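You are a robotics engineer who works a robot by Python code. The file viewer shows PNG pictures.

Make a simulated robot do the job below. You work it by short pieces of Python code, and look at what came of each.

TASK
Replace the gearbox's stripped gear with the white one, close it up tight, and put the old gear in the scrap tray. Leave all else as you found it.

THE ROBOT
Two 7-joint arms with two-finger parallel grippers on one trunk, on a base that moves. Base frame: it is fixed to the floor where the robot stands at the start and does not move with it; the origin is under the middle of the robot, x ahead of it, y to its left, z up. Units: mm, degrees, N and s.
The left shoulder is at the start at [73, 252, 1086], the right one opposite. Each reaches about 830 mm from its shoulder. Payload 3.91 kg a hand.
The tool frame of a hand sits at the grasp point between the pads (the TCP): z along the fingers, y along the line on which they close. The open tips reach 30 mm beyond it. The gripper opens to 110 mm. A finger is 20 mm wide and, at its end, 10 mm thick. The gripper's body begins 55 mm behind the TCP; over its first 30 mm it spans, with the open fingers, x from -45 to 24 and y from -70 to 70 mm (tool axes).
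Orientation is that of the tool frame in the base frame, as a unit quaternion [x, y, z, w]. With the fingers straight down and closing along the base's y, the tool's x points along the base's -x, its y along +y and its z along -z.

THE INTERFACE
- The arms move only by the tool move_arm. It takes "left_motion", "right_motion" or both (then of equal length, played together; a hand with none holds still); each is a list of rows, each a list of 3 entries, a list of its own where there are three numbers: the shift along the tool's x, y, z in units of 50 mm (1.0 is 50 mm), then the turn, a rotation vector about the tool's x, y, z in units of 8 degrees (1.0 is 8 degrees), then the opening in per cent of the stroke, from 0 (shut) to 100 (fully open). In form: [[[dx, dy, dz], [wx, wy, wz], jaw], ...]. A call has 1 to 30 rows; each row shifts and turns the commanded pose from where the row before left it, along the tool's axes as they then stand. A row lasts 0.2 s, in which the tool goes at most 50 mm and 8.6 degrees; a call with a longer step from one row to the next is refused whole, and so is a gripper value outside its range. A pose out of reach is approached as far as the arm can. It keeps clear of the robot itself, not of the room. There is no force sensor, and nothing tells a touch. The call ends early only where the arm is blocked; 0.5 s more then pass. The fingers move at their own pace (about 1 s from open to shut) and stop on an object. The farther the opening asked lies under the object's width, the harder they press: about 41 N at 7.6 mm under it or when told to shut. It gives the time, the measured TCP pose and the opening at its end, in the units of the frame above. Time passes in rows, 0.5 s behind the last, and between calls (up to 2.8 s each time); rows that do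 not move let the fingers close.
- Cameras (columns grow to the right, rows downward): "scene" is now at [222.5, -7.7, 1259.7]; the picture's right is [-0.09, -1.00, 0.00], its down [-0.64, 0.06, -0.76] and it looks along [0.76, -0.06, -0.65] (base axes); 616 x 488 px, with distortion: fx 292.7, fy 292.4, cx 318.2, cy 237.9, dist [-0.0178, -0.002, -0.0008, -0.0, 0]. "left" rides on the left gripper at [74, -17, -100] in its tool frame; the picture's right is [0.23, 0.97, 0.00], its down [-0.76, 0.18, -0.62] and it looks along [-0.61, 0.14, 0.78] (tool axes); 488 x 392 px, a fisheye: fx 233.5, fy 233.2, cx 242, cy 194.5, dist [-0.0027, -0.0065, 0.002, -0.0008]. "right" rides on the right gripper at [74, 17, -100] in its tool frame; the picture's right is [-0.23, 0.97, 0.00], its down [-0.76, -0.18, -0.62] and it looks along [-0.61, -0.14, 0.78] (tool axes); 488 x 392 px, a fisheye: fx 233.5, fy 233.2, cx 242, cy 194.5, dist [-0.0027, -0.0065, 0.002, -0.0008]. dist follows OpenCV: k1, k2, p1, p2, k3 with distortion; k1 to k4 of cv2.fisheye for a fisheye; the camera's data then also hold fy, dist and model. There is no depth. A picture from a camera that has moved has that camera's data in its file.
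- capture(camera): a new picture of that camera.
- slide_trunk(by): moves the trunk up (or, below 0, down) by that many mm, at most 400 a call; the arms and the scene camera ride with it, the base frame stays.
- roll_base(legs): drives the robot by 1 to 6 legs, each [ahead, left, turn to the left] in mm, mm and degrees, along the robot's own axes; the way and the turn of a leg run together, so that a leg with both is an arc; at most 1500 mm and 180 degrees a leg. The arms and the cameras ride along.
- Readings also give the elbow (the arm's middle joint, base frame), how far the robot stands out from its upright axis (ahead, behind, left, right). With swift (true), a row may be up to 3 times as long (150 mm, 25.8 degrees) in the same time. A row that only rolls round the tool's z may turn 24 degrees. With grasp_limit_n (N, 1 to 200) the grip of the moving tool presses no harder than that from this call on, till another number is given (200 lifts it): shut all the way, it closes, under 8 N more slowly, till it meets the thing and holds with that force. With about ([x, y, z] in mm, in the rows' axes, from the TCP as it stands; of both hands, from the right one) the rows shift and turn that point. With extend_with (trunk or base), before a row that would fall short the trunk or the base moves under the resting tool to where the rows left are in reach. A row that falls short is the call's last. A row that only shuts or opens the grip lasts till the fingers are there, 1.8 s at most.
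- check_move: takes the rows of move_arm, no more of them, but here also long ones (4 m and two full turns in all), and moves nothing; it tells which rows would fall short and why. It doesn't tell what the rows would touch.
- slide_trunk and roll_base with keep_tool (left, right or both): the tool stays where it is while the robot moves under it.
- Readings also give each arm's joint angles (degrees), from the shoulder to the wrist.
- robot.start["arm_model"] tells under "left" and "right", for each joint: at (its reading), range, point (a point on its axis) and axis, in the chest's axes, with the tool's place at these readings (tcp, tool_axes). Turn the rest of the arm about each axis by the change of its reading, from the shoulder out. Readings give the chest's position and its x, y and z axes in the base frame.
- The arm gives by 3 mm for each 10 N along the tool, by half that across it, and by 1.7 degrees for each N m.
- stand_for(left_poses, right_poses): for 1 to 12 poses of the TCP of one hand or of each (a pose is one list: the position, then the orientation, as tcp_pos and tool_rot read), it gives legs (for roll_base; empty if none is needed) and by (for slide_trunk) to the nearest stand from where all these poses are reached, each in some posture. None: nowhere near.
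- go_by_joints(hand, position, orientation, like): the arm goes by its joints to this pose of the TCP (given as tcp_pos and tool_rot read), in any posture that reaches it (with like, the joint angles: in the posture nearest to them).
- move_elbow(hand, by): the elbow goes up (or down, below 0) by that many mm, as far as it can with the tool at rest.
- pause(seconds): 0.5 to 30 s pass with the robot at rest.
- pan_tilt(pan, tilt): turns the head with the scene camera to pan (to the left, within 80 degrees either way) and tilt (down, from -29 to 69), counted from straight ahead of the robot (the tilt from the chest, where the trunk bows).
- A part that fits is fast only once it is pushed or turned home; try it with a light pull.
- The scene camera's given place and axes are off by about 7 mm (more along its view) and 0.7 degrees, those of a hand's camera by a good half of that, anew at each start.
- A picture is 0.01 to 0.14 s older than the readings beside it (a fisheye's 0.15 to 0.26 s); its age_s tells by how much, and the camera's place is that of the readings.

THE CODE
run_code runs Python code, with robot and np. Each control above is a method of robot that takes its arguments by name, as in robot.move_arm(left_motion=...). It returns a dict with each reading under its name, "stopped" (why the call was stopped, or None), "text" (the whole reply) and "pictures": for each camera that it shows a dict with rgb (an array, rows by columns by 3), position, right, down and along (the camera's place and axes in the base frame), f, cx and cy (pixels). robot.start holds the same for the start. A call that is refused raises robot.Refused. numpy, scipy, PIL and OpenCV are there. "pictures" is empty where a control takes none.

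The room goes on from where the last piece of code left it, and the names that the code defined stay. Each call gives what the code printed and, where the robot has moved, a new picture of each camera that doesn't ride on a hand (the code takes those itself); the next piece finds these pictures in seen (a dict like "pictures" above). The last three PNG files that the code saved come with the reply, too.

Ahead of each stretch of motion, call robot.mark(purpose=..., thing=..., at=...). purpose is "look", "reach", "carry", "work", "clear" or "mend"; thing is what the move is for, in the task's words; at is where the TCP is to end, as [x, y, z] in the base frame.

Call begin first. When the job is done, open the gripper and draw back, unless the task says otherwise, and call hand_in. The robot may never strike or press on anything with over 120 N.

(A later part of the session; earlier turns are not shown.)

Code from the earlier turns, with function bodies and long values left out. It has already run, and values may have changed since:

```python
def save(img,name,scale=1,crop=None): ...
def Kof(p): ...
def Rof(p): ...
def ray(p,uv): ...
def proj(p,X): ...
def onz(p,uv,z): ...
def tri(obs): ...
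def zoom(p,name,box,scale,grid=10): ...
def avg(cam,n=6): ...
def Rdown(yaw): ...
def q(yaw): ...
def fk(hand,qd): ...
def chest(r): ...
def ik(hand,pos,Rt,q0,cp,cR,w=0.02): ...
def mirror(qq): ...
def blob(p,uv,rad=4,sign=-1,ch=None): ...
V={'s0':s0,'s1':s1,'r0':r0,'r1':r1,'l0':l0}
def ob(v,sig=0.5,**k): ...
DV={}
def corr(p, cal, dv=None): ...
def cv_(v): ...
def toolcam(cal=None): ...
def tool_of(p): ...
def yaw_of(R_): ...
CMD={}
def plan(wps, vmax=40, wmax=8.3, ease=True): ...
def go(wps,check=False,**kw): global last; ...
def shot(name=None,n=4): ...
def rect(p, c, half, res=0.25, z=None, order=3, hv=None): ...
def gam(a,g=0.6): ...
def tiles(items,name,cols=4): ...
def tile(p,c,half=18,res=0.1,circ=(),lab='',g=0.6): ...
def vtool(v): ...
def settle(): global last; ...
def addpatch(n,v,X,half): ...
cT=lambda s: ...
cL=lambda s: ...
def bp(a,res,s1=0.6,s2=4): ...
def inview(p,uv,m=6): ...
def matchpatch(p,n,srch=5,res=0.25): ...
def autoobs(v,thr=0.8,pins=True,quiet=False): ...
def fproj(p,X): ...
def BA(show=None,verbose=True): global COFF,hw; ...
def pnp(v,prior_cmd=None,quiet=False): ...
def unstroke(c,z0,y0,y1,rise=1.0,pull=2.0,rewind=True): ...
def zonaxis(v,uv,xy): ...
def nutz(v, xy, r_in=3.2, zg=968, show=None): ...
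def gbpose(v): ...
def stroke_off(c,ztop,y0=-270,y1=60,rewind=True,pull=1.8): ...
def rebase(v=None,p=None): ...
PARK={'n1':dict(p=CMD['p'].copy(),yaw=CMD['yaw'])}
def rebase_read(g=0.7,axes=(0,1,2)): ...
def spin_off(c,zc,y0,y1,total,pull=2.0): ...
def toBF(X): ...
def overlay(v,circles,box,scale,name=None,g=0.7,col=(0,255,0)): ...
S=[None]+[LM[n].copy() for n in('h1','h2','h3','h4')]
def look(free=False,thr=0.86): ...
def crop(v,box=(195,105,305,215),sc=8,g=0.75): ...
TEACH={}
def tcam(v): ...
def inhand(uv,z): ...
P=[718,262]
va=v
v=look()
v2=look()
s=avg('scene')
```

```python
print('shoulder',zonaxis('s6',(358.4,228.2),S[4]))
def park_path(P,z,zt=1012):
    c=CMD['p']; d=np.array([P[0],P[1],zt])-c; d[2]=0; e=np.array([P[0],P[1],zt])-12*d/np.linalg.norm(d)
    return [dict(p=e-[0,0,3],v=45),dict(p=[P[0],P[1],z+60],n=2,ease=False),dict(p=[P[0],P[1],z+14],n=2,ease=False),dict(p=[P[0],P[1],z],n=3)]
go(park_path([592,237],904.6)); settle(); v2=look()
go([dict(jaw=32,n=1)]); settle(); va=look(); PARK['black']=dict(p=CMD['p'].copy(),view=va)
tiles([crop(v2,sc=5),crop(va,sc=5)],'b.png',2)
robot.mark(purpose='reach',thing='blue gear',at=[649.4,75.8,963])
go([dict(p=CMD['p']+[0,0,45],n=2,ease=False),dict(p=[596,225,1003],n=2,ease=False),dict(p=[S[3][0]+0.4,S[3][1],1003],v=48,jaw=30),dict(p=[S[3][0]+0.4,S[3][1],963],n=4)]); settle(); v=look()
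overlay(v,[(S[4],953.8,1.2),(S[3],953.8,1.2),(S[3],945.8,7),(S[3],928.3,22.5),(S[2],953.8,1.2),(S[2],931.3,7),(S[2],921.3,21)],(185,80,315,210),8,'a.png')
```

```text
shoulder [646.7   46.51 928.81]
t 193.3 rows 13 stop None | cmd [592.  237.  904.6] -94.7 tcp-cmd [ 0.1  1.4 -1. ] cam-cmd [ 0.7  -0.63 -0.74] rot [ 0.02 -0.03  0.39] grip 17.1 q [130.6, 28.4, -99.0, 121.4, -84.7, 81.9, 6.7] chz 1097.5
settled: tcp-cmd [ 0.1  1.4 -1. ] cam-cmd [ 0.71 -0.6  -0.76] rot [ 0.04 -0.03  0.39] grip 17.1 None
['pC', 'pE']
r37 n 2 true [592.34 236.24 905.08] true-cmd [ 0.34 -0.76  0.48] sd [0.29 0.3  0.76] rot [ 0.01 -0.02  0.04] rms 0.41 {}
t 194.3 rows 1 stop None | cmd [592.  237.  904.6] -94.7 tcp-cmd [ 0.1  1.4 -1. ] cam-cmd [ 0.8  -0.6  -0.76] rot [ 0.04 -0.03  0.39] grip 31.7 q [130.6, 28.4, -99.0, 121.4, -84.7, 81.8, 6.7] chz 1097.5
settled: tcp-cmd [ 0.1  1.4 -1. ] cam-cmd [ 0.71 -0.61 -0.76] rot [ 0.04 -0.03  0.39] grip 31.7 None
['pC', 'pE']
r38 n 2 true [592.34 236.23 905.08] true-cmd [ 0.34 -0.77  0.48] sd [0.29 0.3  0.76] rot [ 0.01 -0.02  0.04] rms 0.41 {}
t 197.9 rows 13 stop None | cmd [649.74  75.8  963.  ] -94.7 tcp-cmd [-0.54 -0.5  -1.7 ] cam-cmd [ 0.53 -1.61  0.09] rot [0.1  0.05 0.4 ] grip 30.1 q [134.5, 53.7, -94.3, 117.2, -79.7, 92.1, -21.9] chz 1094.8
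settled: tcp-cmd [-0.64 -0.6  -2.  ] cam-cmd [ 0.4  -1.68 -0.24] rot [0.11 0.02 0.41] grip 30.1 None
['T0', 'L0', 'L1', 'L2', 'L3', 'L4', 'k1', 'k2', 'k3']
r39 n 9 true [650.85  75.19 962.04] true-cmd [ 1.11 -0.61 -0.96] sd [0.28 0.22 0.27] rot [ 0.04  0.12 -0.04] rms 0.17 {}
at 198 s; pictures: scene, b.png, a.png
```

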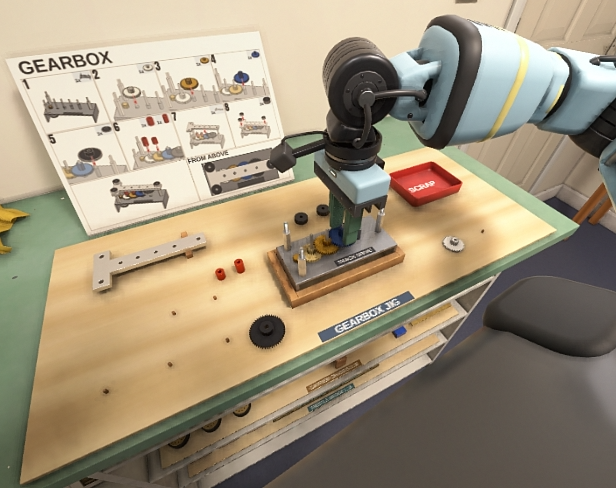

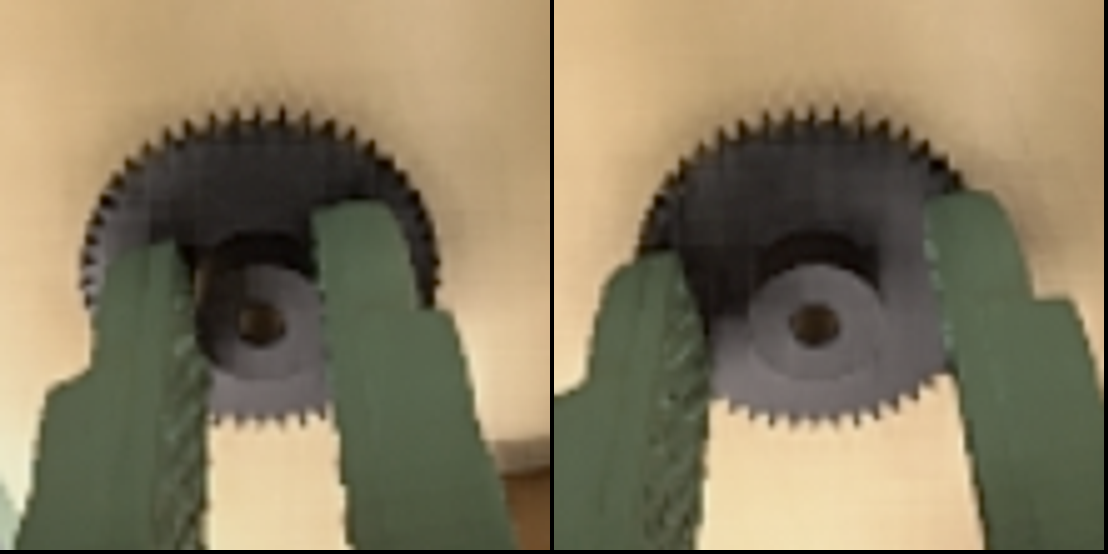

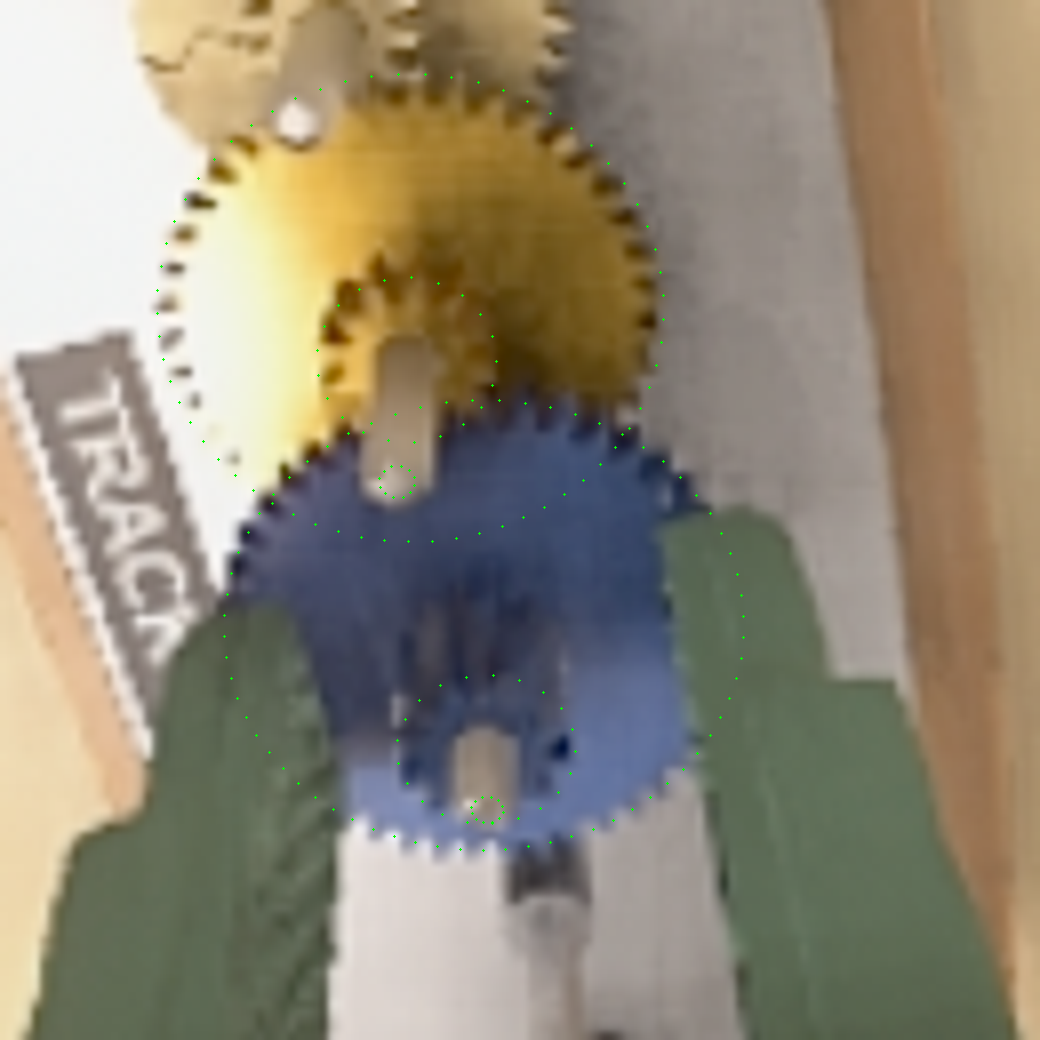

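```python
go([dict(p=CMD['p']+[-1.0,0.6,0],n=1,jaw=22),dict(jaw=0,n=1)]); settle(); v=look(); TEACH['blue']=v; zt=vtool(v)[0][2]
robot.mark(purpose='carry',thing='blue gear',at=[650,238,907])
go([dict(p=CMD['p']+[0,0,35],n=6,ease=False),dict(p=CMD['p']+[0,0,50],n=1,ease=False)]+[]); 
zp=868.6+zt-924.0; print(zp)
go(park_path([650,238],zp,1014)); settle(); v2=look()
tiles([crop(v,sc=5),crop(v2,sc=5)],'b.png',2)
s=avg('scene'); V['s7']=s; DV['s7']=np.zeros(6); autoobs('s7',0.83); pnp('s7',quiet=True); zoom(s,'c.png',(285,190,405,290),9)
```

```text
t 199.0 rows 2 stop None | cmd [648.74  76.4  963.  ] -94.7 tcp-cmd [ 0.86  0.2  -2.3 ] cam-cmd [ 0.57 -0.72 -1.43] rot [ 0.09 -0.03  0.39] grip 10.2 q [134.5, 53.7, -94.3, 117.4, -79.8, 92.0, -21.7] chz 1094.8
settled: tcp-cmd [ 0.86  0.1  -2.4 ] cam-cmd [ 0.57 -0.72 -1.43] rot [ 0.09 -0.03  0.4 ] grip 10.2 None
['T0', 'T1', 'L0', 'L1', 'L2', 'L3', 'L4', 'k1', 'k2', 'k3']
r40 n 10 true [650.1   75.75 961.91] true-cmd [ 1.35 -0.66 -1.09] sd [0.22 0.2  0.26] rot [ 0.02  0.21 -0.01] rms 0.17 {}
t 201.3 rows 7 stop None | cmd [ 648.74   76.4  1013.  ] -94.7 tcp-cmd [-0.64  0.6  -0.3 ] cam-cmd [-1.07 -1.28  0.44] rot [ 0.1  -0.09  0.36] grip 10.2 q [139.1, 52.7, -91.7, 115.0, -74.4, 96.8, -22.3] chz 1097.5
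906.5140069164936
t 204.0 rows 12 stop None | cmd [650.   238.   906.51] -94.7 tcp-cmd [-1.8   0.7  -0.61] cam-cmd [-0.65 -0.47  0.27] rot [ 0.16 -0.05  0.33] grip 10.2 q [129.6, 27.2, -98.1, 110.0, -84.1, 83.4, -3.4] chz 1094.4
settled: tcp-cmd [-1.8   0.8  -0.61] cam-cmd [-0.66 -0.36  0.27] rot [ 0.16 -0.03  0.34] grip 10.2 None
['pC', 'pE', 'pB']
r41 n 3 true [649.14 236.81 907.84] true-cmd [-0.86 -1.19  1.32] sd [0.28 0.23 0.59] rot [ 0.03 -0.    0.04] rms 0.41 {}
s7 {'T0': 0.89, 'T1': 0.88, 'T2': 0.86, 'T3': 0.89, 'L0': 0.99, 'L1': 0.97, 'L2': 0.97, 'L3': 0.97, 'L4': 0.97, 'k1': 0.94, 'k3': 0.96, 'pA': 'b', 'pB': 'b', 'pC': 'b', 'pD': 'b', 'pE': 'b', 'pR': 'b'}
at 204 s; pictures: scene, b.png, c.png
```

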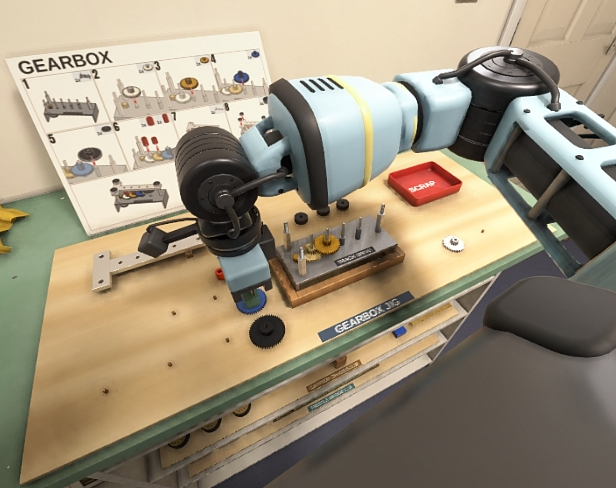

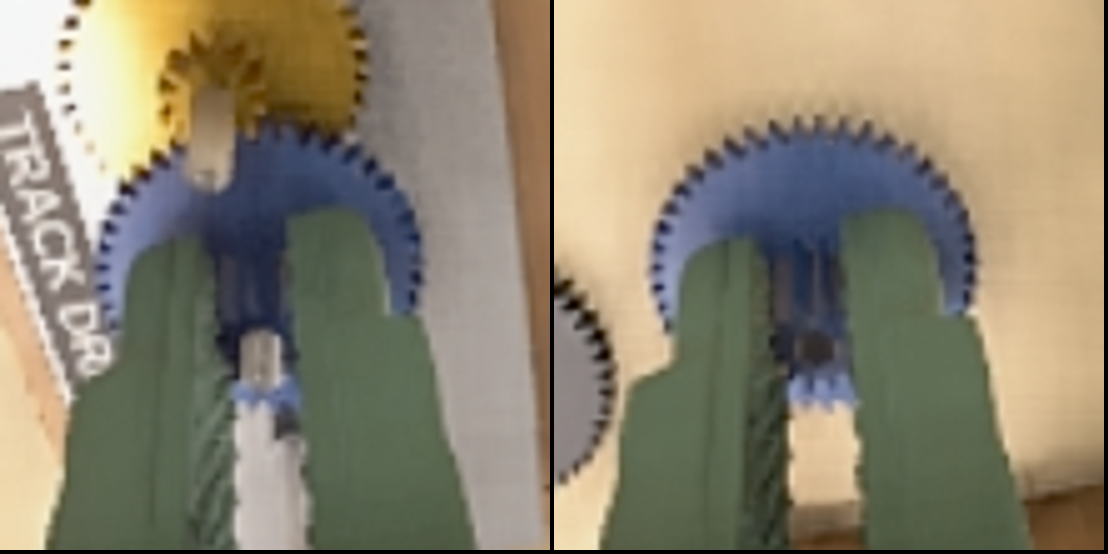

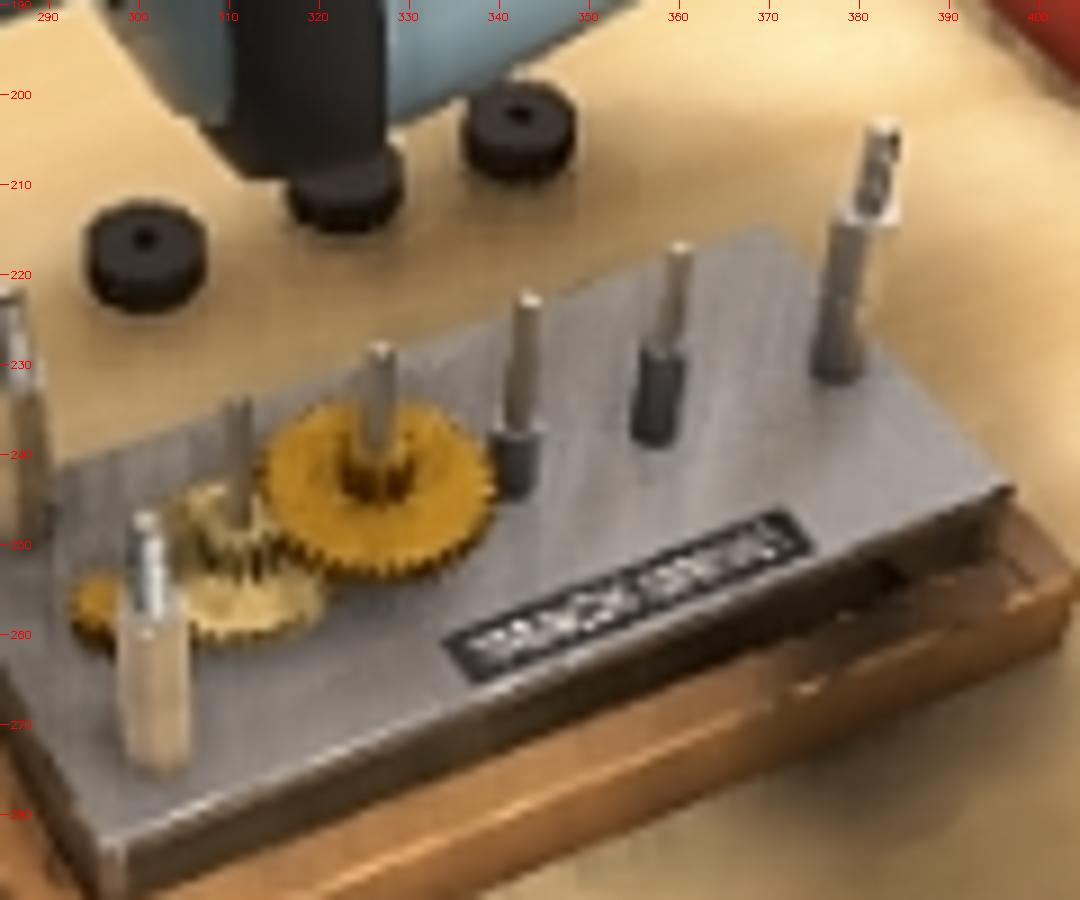

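```python
print('shoulder3',zonaxis('s7',(342,236.8),S[3]),'shoulder4',zonaxis('s7',(358.2,227.8),S[4]))
go([dict(p=CMD['p']+[0,0,-0.4],n=1),dict(jaw=28,n=1)]); settle(); va=look(); PARK['blue']=dict(p=CMD['p'].copy(),view=va)
tiles([crop(v2,sc=5),crop(va,sc=5)],'b.png',2)
robot.mark(purpose='reach',thing='orange gear',at=[651.9,103.5,953.5])
go([dict(p=CMD['p']+[0,0,45],n=2,ease=False),dict(p=[650,226,1003],n=2,ease=False),dict(p=[S[2][0]+0.2,S[2][1]+0.3,1003],v=48,jaw=28),dict(p=[S[2][0]+0.2,S[2][1]+0.3,954],n=5)]); settle(); v=look()
overlay(v,[(S[3],953.8,1.2),(S[1],953.8,1.2),(S[2],953.8,1.2),(S[2],931.3,7),(S[2],921.3,21),(S[1],924,7),(S[1],913.8,19)],(185,80,315,210),8,'a.png')
```

```text
shoulder3 [649.13  75.53 923.1 ] shoulder4 [646.8   46.62 930.61]
t 205.1 rows 2 stop None | cmd [650.   238.   906.11] -94.7 tcp-cmd [-0.9   1.6  -2.01] cam-cmd [-1.14 -0.11 -1.45] rot [ 0.09 -0.07  0.38] grip 28.0 q [129.5, 27.2, -98.1, 110.0, -84.2, 83.3, -3.4] chz 1094.4
settled: tcp-cmd [-0.9   1.6  -1.81] cam-cmd [-1.21 -0.09 -1.27] rot [ 0.1  -0.09  0.38] grip 28.0 None
['pB', 'pC', 'pE']
r42 n 3 true [648.96 236.95 906.59] true-cmd [-1.04 -1.05  0.47] sd [0.29 0.23 0.62] rot [ 0.04 -0.    0.04] rms 0.37 {}
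t 208.7 rows 13 stop None | cmd [651.72 103.79 954.  ] -94.7 tcp-cmd [-1.12  0.01 -0.9 ] cam-cmd [-0.67  1.23 -0.27] rot [ 0.2  -0.04  0.26] grip 28.0 q [134.9, 49.3, -96.1, 116.8, -79.8, 89.8, -18.3] chz 1093.9
settled: tcp-cmd [-1.12  0.11 -0.9 ] cam-cmd [-0.57  1.32 -0.26] rot [ 0.19 -0.04  0.26] grip 28.0 None
['L0', 'L1', 'L2', 'L3', 'L4', 'k1', 'k2', 'k3']
r43 n 8 true [651.45 103.18 954.04] true-cmd [-0.27 -0.61  0.04] sd [0.3  0.24 0.27] rot [-0.03  0.05  0.14] rms 0.07 {}
at 209 s; pictures: scene, b.png, a.png
```

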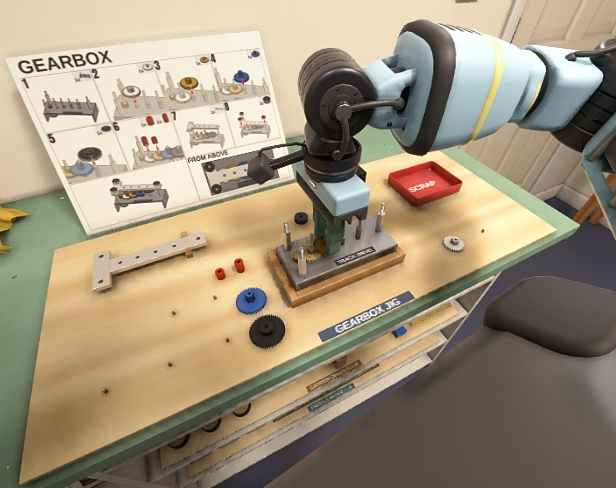

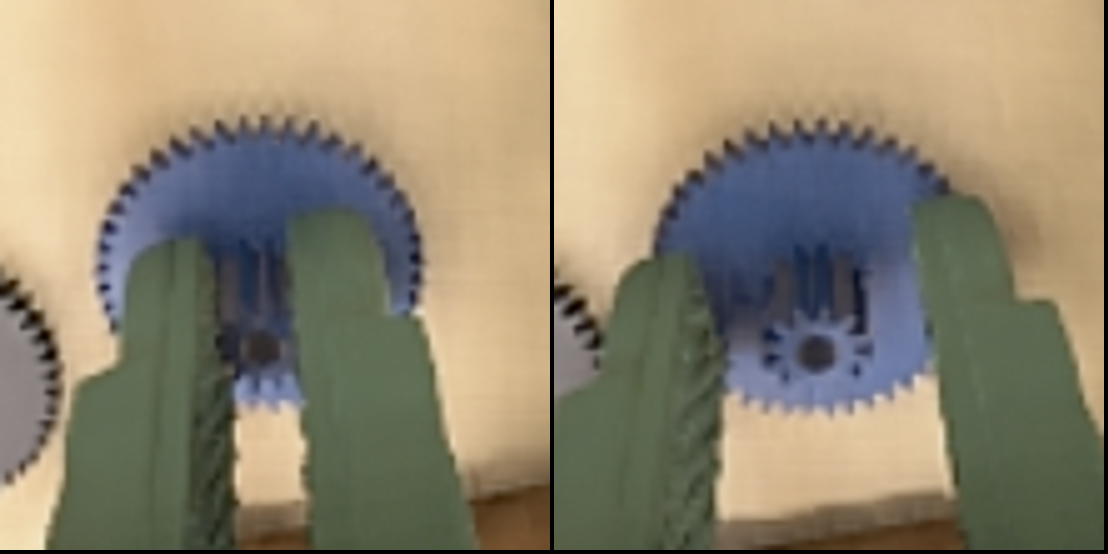

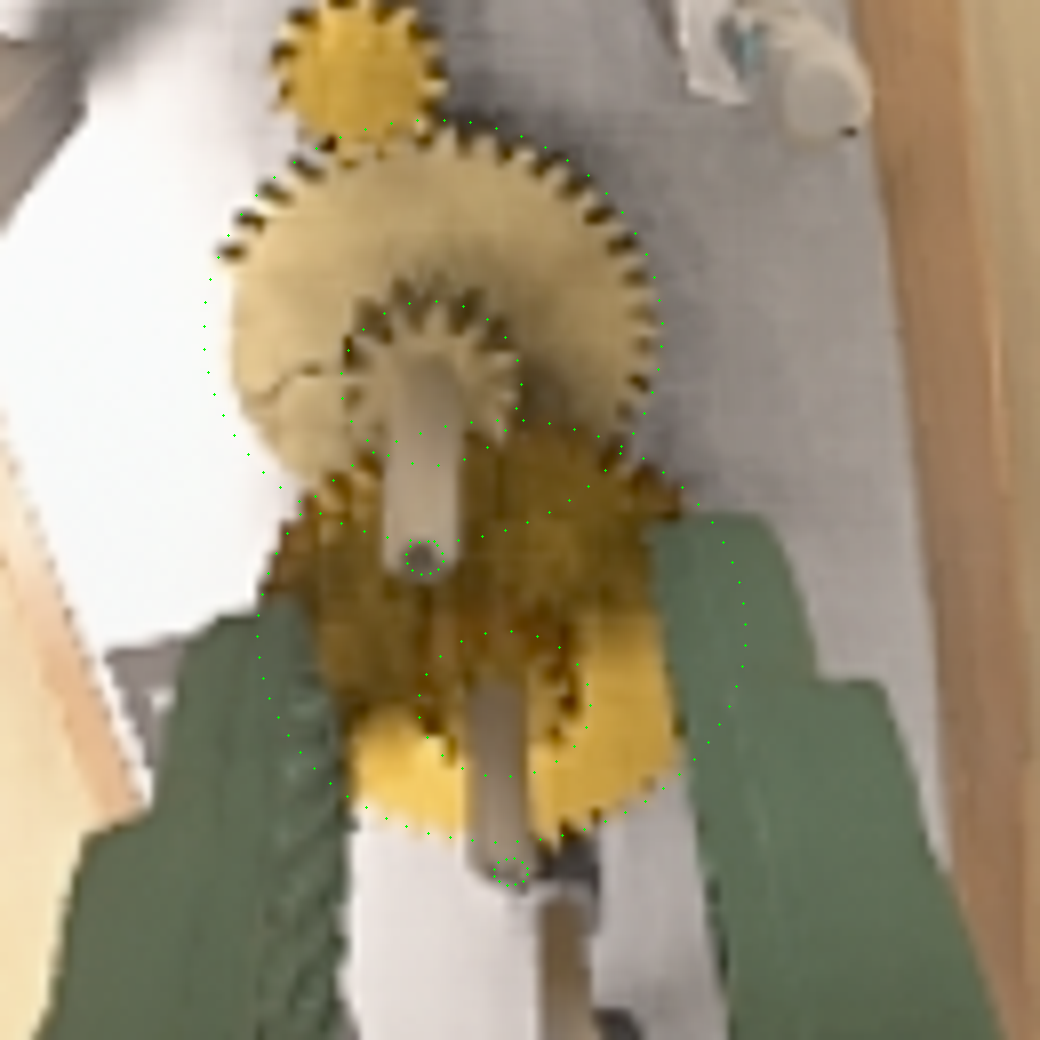

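```python
go([dict(p=CMD['p']+[0,0.3,-0.7],n=1,jaw=20),dict(jaw=0,n=1)]); settle(); v=look(); TEACH['orange']=v; zt=vtool(v)[0][2]
robot.mark(purpose='carry',thing='orange gear',at=[645,322,906])
zp=868.6+zt-916.2; print(zp); c=CMD['p'].copy()
w=[dict(p=c+[0,0,42],n=7,ease=False),dict(p=[c[0],c[1],1013],n=1,ease=False)]
go(w+park_path([645,322],zp,1015)); settle(); v2=look()
tiles([crop(v,sc=5),crop(v2,sc=5)],'b.png',2)
s=avg('scene'); V['s8']=s; DV['s8']=np.zeros(6); autoobs('s8',0.83); pnp('s8',quiet=True); zoom(s,'c.png',(380,150,500,270),9)
```

```text
t 209.9 rows 2 stop None | cmd [651.72 104.09 953.3 ] -94.7 tcp-cmd [ 0.68  0.61 -0.1 ] cam-cmd [-0.54  1.13 -0.07] rot [ 0.19 -0.06  0.27] grip 10.2 q [134.8, 49.3, -96.1, 116.8, -79.9, 89.8, -18.3] chz 1093.9
settled: tcp-cmd [ 0.68  0.61 -0.1 ] cam-cmd [-0.51  1.12 -0.07] rot [ 0.19 -0.07  0.27] grip 10.2 None
['L0', 'L1', 'L2', 'L3', 'L4', 'k1', 'k2', 'k3']
r44 n 8 true [651.47 103.33 953.48] true-cmd [-0.25 -0.76  0.18] sd [0.3  0.24 0.27] rot [-0.03  0.04  0.13] rms 0.06 {}
905.8786623425924
t 214.9 rows 21 stop None | cmd [645.   322.   905.88] -94.7 tcp-cmd [-0.5   0.   -0.68] cam-cmd [-0.82 -1.11 -0.35] rot [ 0.13 -0.02  0.31] grip 10.2 q [129.6, 13.0, -98.9, 100.8, -82.6, 81.6, 1.2] chz 1097.5
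settled: tcp-cmd [-0.6   0.2  -0.38] cam-cmd [-0.95 -0.87  0.02] rot [ 0.15 -0.01  0.3 ] grip 10.2 None
['pA', 'pB', 'pD']
r45 n 3 true [643.91 319.99 907.9 ] true-cmd [-1.09 -2.01  2.02] sd [0.25 0.24 0.55] rot [ 0.01 -0.01 -0.02] rms 0.21 {}
s8 {'T1': 0.86, 'T3': 0.87, 'L0': 0.98, 'L1': 0.95, 'L2': 0.94, 'L3': 0.97, 'L4': 0.97, 'k1': 0.95, 'k2': 0.97, 'k3': 0.96, 'pA': 'b', 'pB': 'b', 'pC': 'b', 'pE': 'b'}
at 215 s; pictures: scene, b.png, c.png
```

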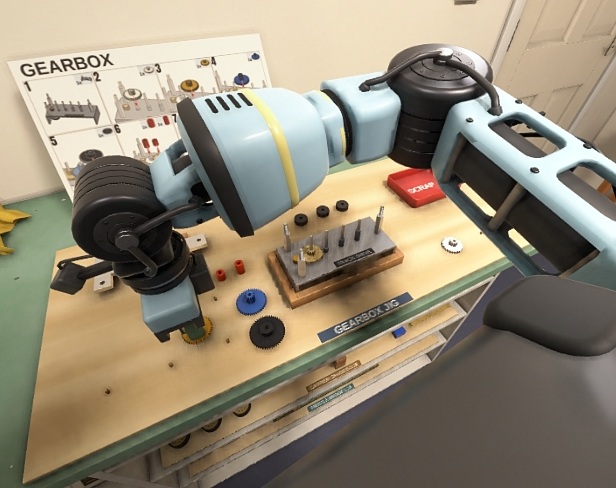

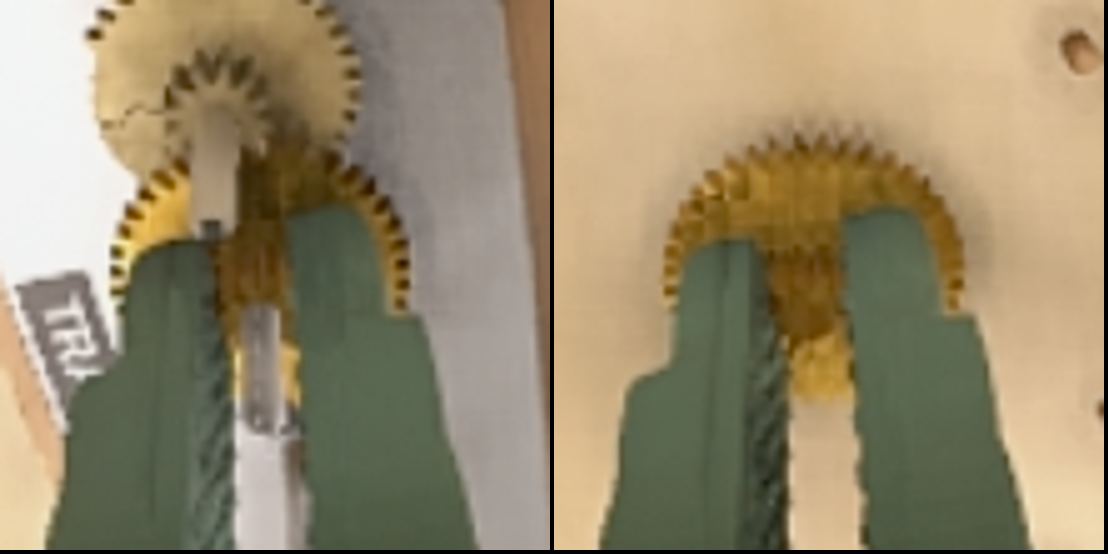

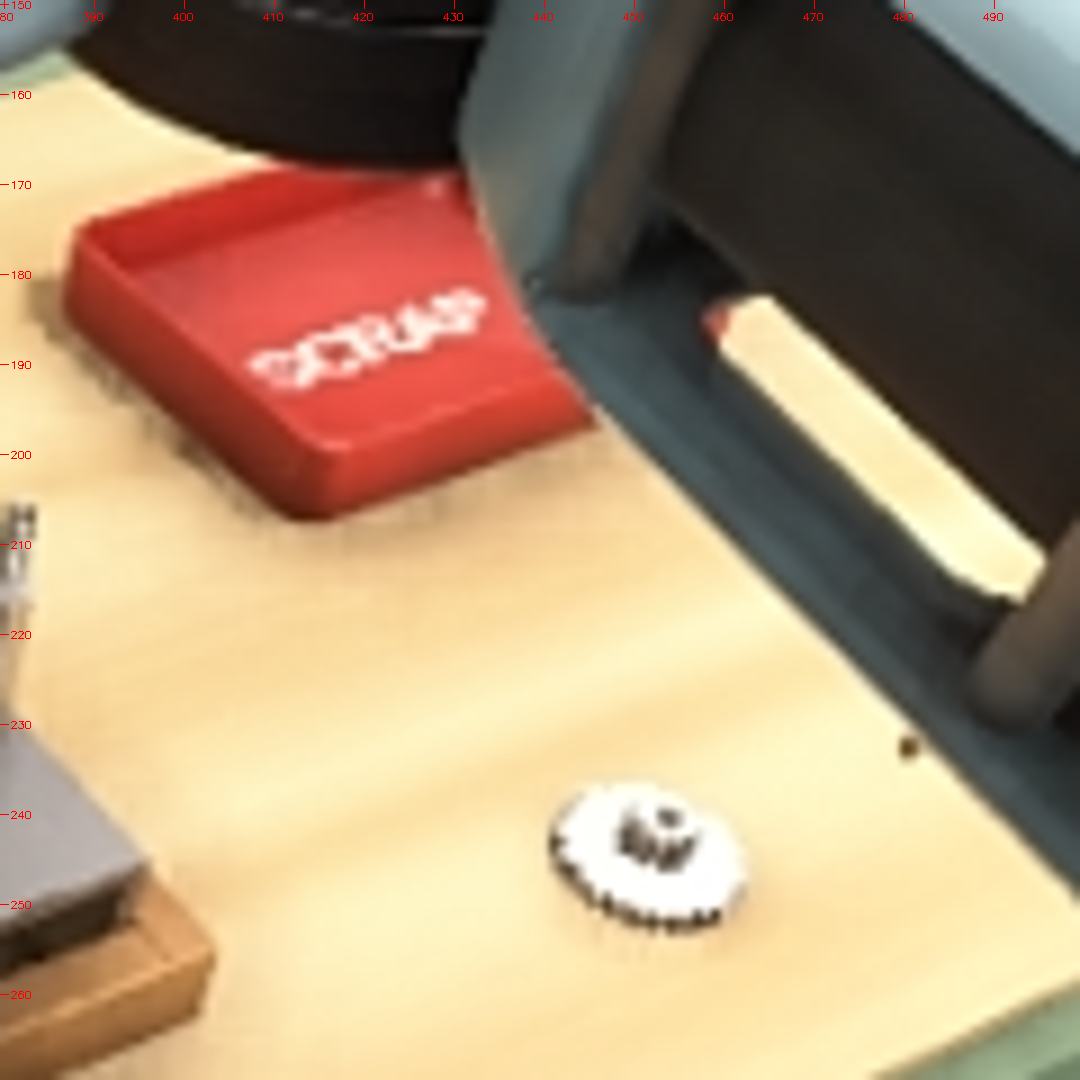

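```python
go([dict(jaw=28,n=1)]); settle(); va=look(); PARK['orange']=dict(p=CMD['p'].copy(),view=va)
tiles([crop(v2,sc=5),crop(va,sc=5)],'b.png',2)
robot.mark(purpose='reach',thing='stripped gear',at=[653.9,129.3,946])
go([dict(p=CMD['p']+[0,0,45],n=2,ease=False),dict(p=[646,305,1003],n=2,ease=False),dict(p=[S[1][0]+0.4,S[1][1]+0.5,1003],v=48,jaw=28),dict(p=[S[1][0]+0.4,S[1][1]+0.5,946.3],n=5)]); settle(); v=look()
overlay(v,[(S[1],953.8,1.2),(S[2],953.8,1.2),(S[1],924,7),(S[1],913.8,19)],(185,80,315,210),8,'a.png')
p=cv_('s6'); B=onz(p,(414.5,207),869); print('tray foot',B,'rim',zonaxis('s6',(416,199),B))
print(onz(p,[(389,174.5),(431,162),(461,182),(416,199)],888)); 
print('white',tri([(cv_('s8'),(453.9,240.3)),(cv_('r0'),(250.5,203.3)),(cv_('r1'),(41.3,146.7)),(cv_('s0'),(363.7,267.3))]))
```

```text
t 216.0 rows 1 stop None | cmd [645.   322.   905.88] -94.7 tcp-cmd [-0.6   0.3  -0.28] cam-cmd [-0.91 -0.77  0.11] rot [ 0.16 -0.02  0.31] grip 28.4 q [129.7, 13.0, -98.8, 100.8, -82.6, 81.6, 1.2] chz 1097.5
settled: tcp-cmd [-0.6   0.3  -0.38] cam-cmd [-0.94 -0.77  0.02] rot [ 0.15 -0.01  0.31] grip 28.4 None
['pA', 'pB', 'pD']
r46 n 3 true [643.87 320.06 907.93] true-cmd [-1.13 -1.94  2.06] sd [0.25 0.24 0.55] rot [ 0.01 -0.01 -0.02] rms 0.25 {}
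t 219.6 rows 14 stop None | cmd [653.89 129.79 946.3 ] -94.7 tcp-cmd [-1.39 -0.59  0.4 ] cam-cmd [-0.56 -0.79 -0.16] rot [ 0.09 -0.13  0.36] grip 28.4 q [132.0, 45.1, -95.3, 115.7, -81.6, 88.9, -15.2] chz 1097.8
settled: tcp-cmd [-1.49 -0.59  0.4 ] cam-cmd [-0.59 -0.8  -0.17] rot [ 0.08 -0.18  0.35] grip 28.4 None
['L0', 'L1', 'L2', 'L3', 'L4', 'k1', 'k2', 'cFL', 'cBL']
r47 n 9 true [653.73 128.61 946.56] true-cmd [-0.17 -1.18  0.26] sd [0.25 0.2  0.29] rot [0.   0.06 0.07] rms 0.32 {'cFL': (-0.9, -0.3)}
tray foot [ 685.06 -132.55  869.  ] rim [ 686.67 -131.4   889.05]
[[ 781.07 -142.61  888.  ]
 [ 771.38 -262.55  888.  ]
 [ 681.36 -259.43  888.  ]
 [ 687.51 -132.58  888.  ]]
white (array([ 573.39, -119.  ,  882.04]), [array([-0.4,  0.5]), array([ 0.2, -0.2]), array([-0.3,  0.3]), array([ 0.3, -0.2])])
at 220 s; pictures: scene, b.png, a.png
```

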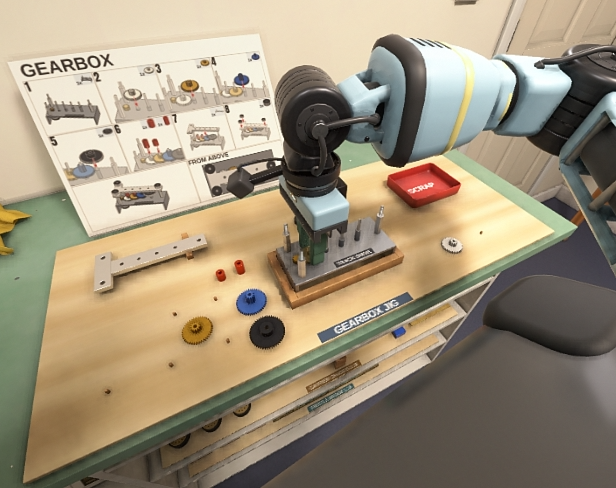

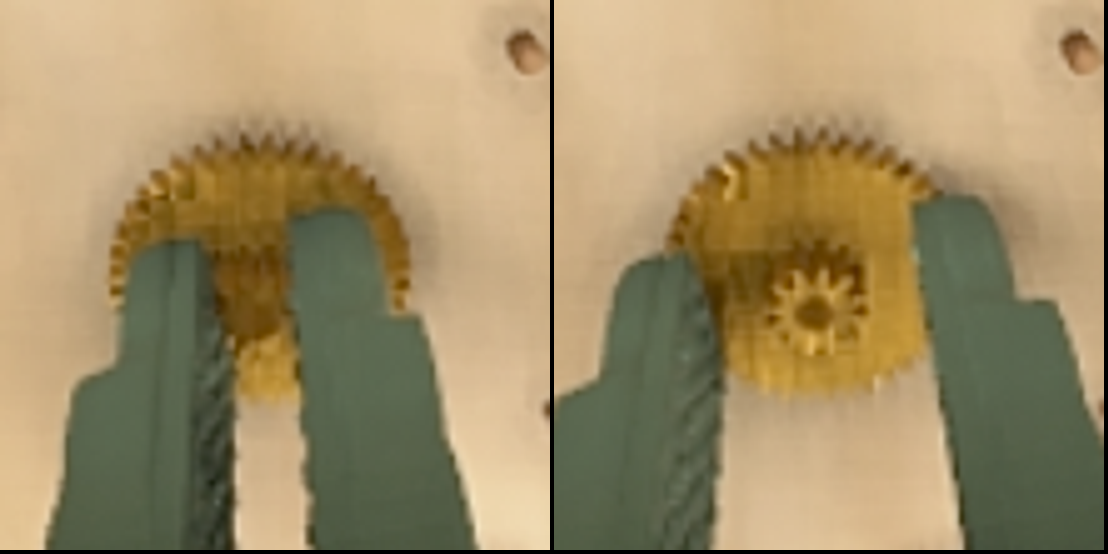

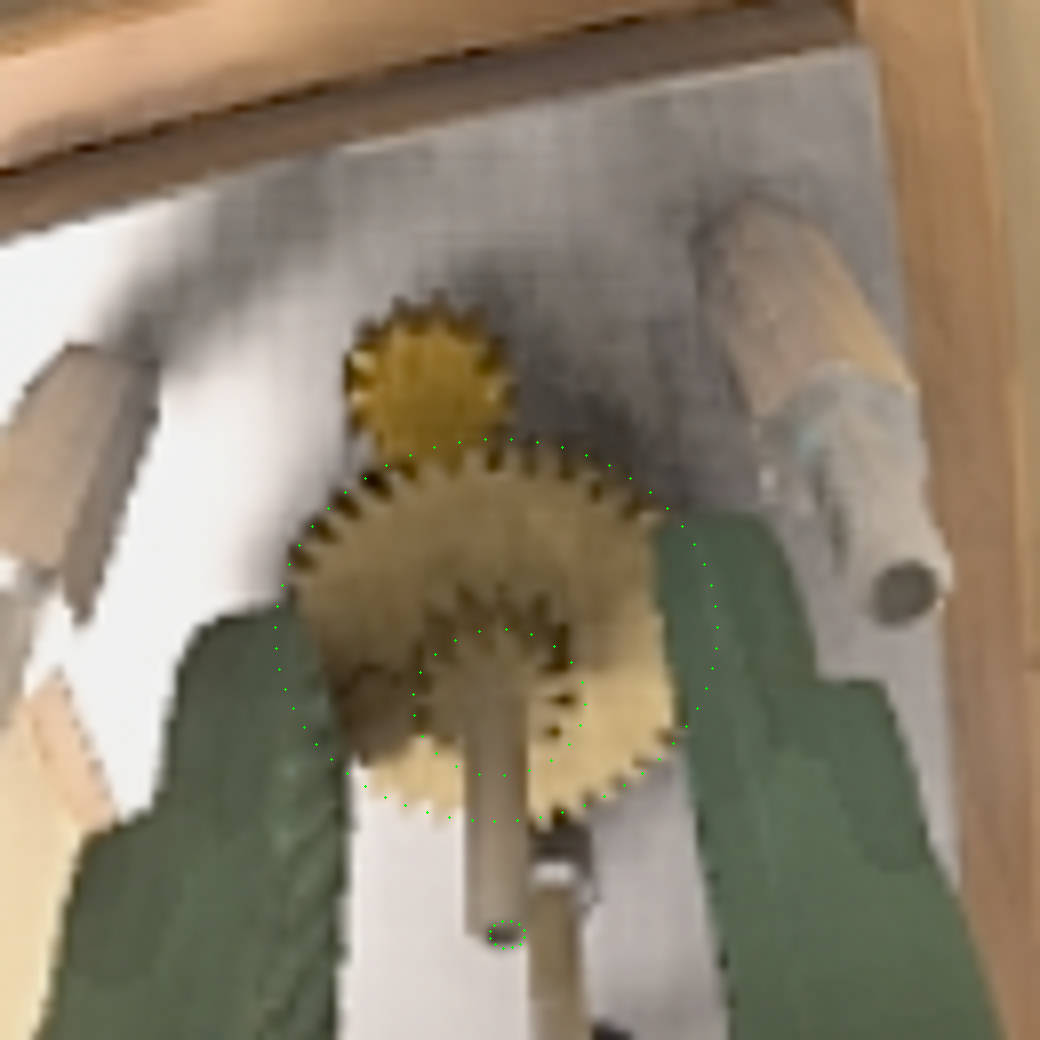

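```python
go([dict(p=CMD['p']+[0,0.5,-0.7],n=1,jaw=20),dict(jaw=0,n=1)]); settle(); v=look(); TEACH['old']=v; zt=vtool(v)[0][2]
robot.mark(purpose='carry',thing='stripped gear',at=[730,-195,909])
zp=871.5+zt-909.0; print(zp); c=CMD['p'].copy()
w=[dict(p=c+[0,0,49],n=7,ease=False),dict(p=[c[0],c[1],1013],n=1,ease=False)]
go(w+park_path([730,-195],zp,1015)); settle(); v2=look()
tiles([crop(v,sc=5),crop(v2,sc=5)],'b.png',2); save(gam(V[v2]['rgb'],0.9),'a.png',2)
s=avg('scene'); V['s9']=s; DV['s9']=np.zeros(6); autoobs('s9',0.83); pnp('s9',quiet=True); zoom(s,'c.png',(265,190,405,300),8)
```

```text
t 221.1 rows 2 stop None | cmd [653.89 130.29 945.6 ] -94.7 tcp-cmd [0.41 0.61 0.3 ] cam-cmd [ 1.11 -0.51  1.61] rot [ 0.03 -0.14  0.4 ] grip 10.3 q [132.0, 44.8, -95.3, 115.6, -81.7, 89.0, -15.0] chz 1098.4
settled: tcp-cmd [0.41 0.61 0.3 ] cam-cmd [ 1.13 -0.54  1.63] rot [ 0.01 -0.15  0.41] grip 10.0 None
['L0', 'L1', 'L2', 'L3', 'L4', 'k1', 'k2', 'cBL']
r48 n 8 true [654.24 129.72 946.92] true-cmd [ 0.34 -0.56  1.32] sd [0.24 0.21 0.28] rot [ 0.02  0.06 -0.02] rms 0.09 {}
909.417505300542
t 226.9 rows 25 stop None | cmd [ 730.   -195.    909.42] -94.7 tcp-cmd [ 0.3   1.7  -1.22] cam-cmd [ 0.81 -0.02 -0.04] rot [-0.15 -0.01 -0.13] grip 10.0 q [127.7, 67.9, -97.2, 80.9, -87.4, 89.7, -72.1] chz 1095.2
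settled: tcp-cmd [ 0.1   1.5  -1.22] cam-cmd [ 0.56 -0.16 -0.02] rot [-0.16 -0.02 -0.11] grip 10.0 None
[]
r49 n 0 true [ 730.56 -195.16  909.39] true-cmd [ 0.56 -0.16 -0.02] sd [0.9 0.9 0.9] rot [0. 0. 0.] rms 0.0 {}
s9 {'T0': 0.9, 'T1': 0.87, 'T2': 0.86, 'T3': 0.87, 'L0': 0.98, 'L1': 0.96, 'L2': 0.97, 'L3': 0.97, 'L4': 0.94, 'k1': 0.97, 'k2': 0.94, 'k3': 0.97, 'pA': 'b', 'pB': 'b', 'pC': 'b', 'pD': 'b', 'pE': 'b'}
at 227 s; pictures: scene, b.png, a.png, c.png
```

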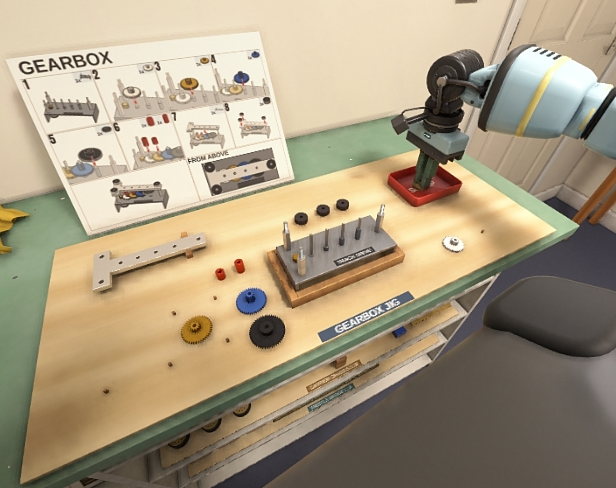

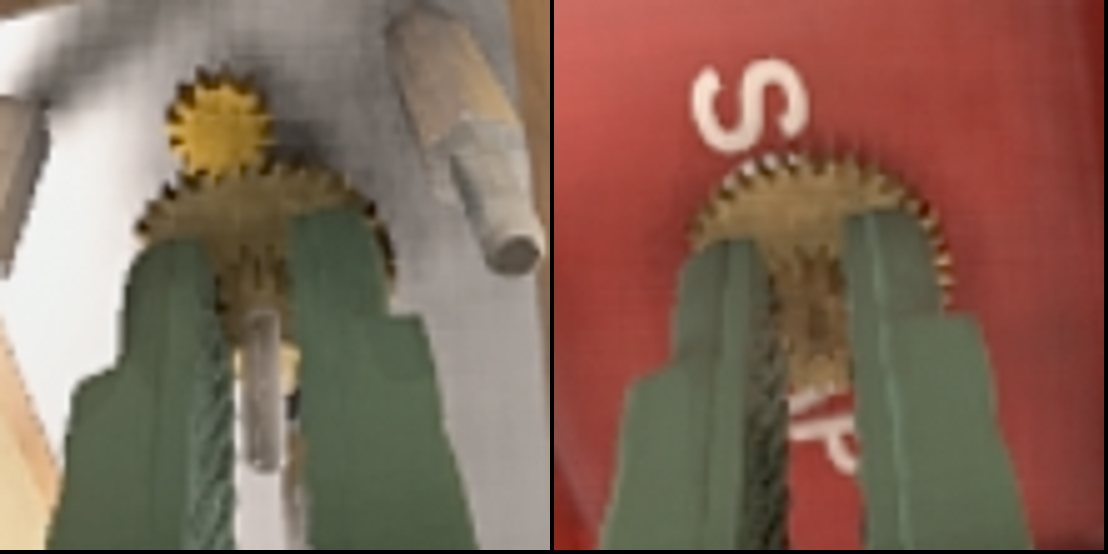

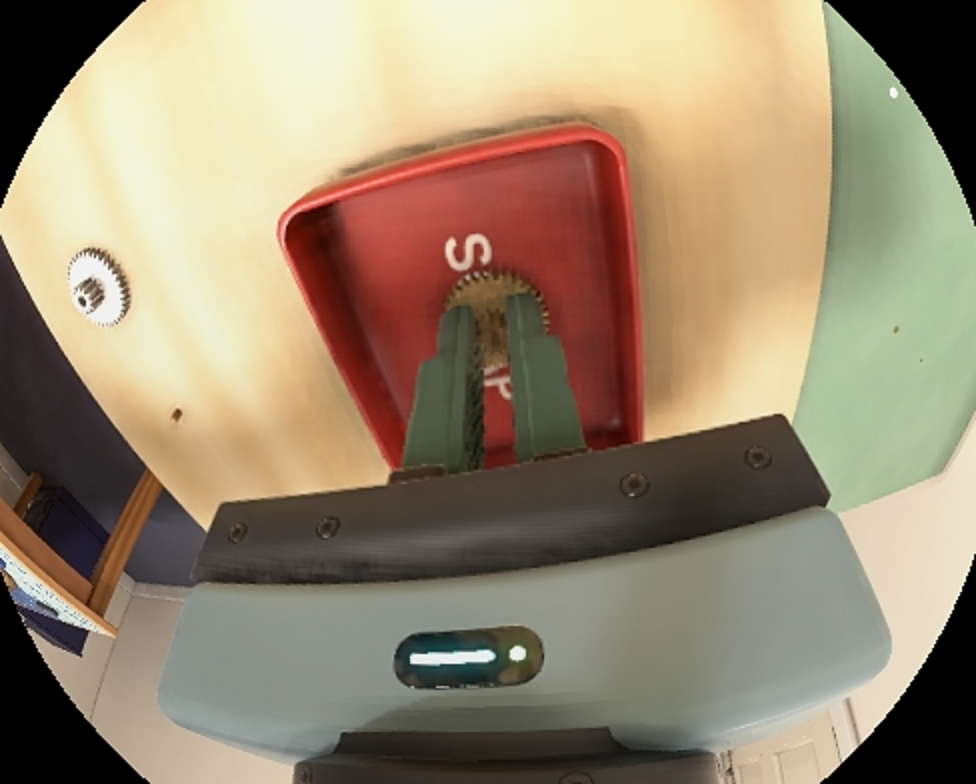

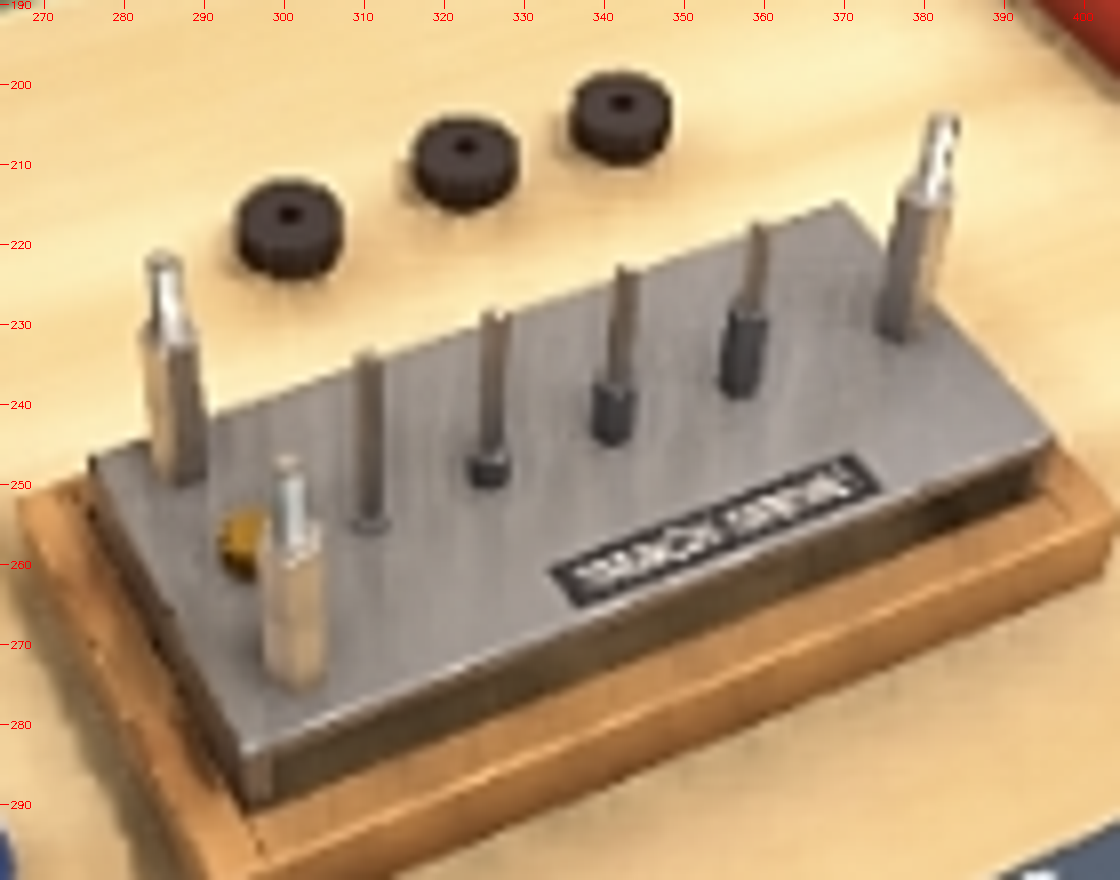

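```python
X,e=tri([(cv_('s8'),(453.9,240.3)),(cv_('r0'),(250.5,203.3)),(cv_('r1'),(41.3,146.7)),(cv_('r49'),blob(V['r49'],(41,150.5),2))]); print(X,e); WG=X
robot.mark(purpose='clear',thing='stripped gear',at=[730,-195,950])
go([dict(p=CMD['p']+[0,0,-0.5],n=1),dict(jaw=28,n=1)]); pb=shot()
tiles([crop(v2,sc=5),crop(pb,sc=5)],'b.png',2)
robot.mark(purpose='reach',thing='white gear',at=[573.5,-119,906])
go([dict(p=CMD['p']+[0,0,36],n=2,ease=False),dict(p=[715,-188,958],n=1,ease=False),dict(p=[WG[0]+0.4,WG[1],950],v=45),dict(p=[WG[0]+0.4,WG[1],908],n=5)]); settle(); v=look()
overlay(v,[(WG,883.8,7),(WG,883.8,2.7),(WG,873.6,19)],(185,80,315,210),8,'a.png'); save(gam(V[v]['rgb'],0.9),'c.png',2)
```

```text
[ 573.64 -120.12  881.63] [array([-0.1,  0.3]), array([-0.4, -0.2]), array([-0.4,  0.5]), array([-0.2, -1.2])]
t 228.1 rows 2 stop None | cmd [ 730.   -195.    908.92] -94.7 tcp-cmd [-1.1   1.3  -1.52] cam-cmd [ 0.34  0.47 -0.64] rot [-0.15 -0.04 -0.14] grip 28.3 q [127.6, 68.0, -97.2, 81.0, -87.4, 89.6, -72.1] chz 1095.2
t 231.1 rows 13 stop None | cmd [ 574.04 -120.12  908.  ] -94.7 tcp-cmd [ 0.86  0.92 -1.2 ] cam-cmd [ 0.98 -0.4  -2.08] rot [-0.13  0.13 -0.09] grip 28.3 q [128.0, 89.6, -95.1, 123.8, -88.8, 91.8, -50.6] chz 1095.2
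settled: tcp-cmd [ 0.76  0.92 -1.1 ] cam-cmd [ 0.9  -0.52 -1.87] rot [-0.15  0.12 -0.09] grip 28.3 None
[]
r50 n 0 true [ 574.93 -120.64  906.13] true-cmd [ 0.9  -0.52 -1.87] sd [0.9 0.9 0.9] rot [0. 0. 0.] rms 0.0 {}
at 232 s; pictures: scene, b.png, a.png, c.png
```

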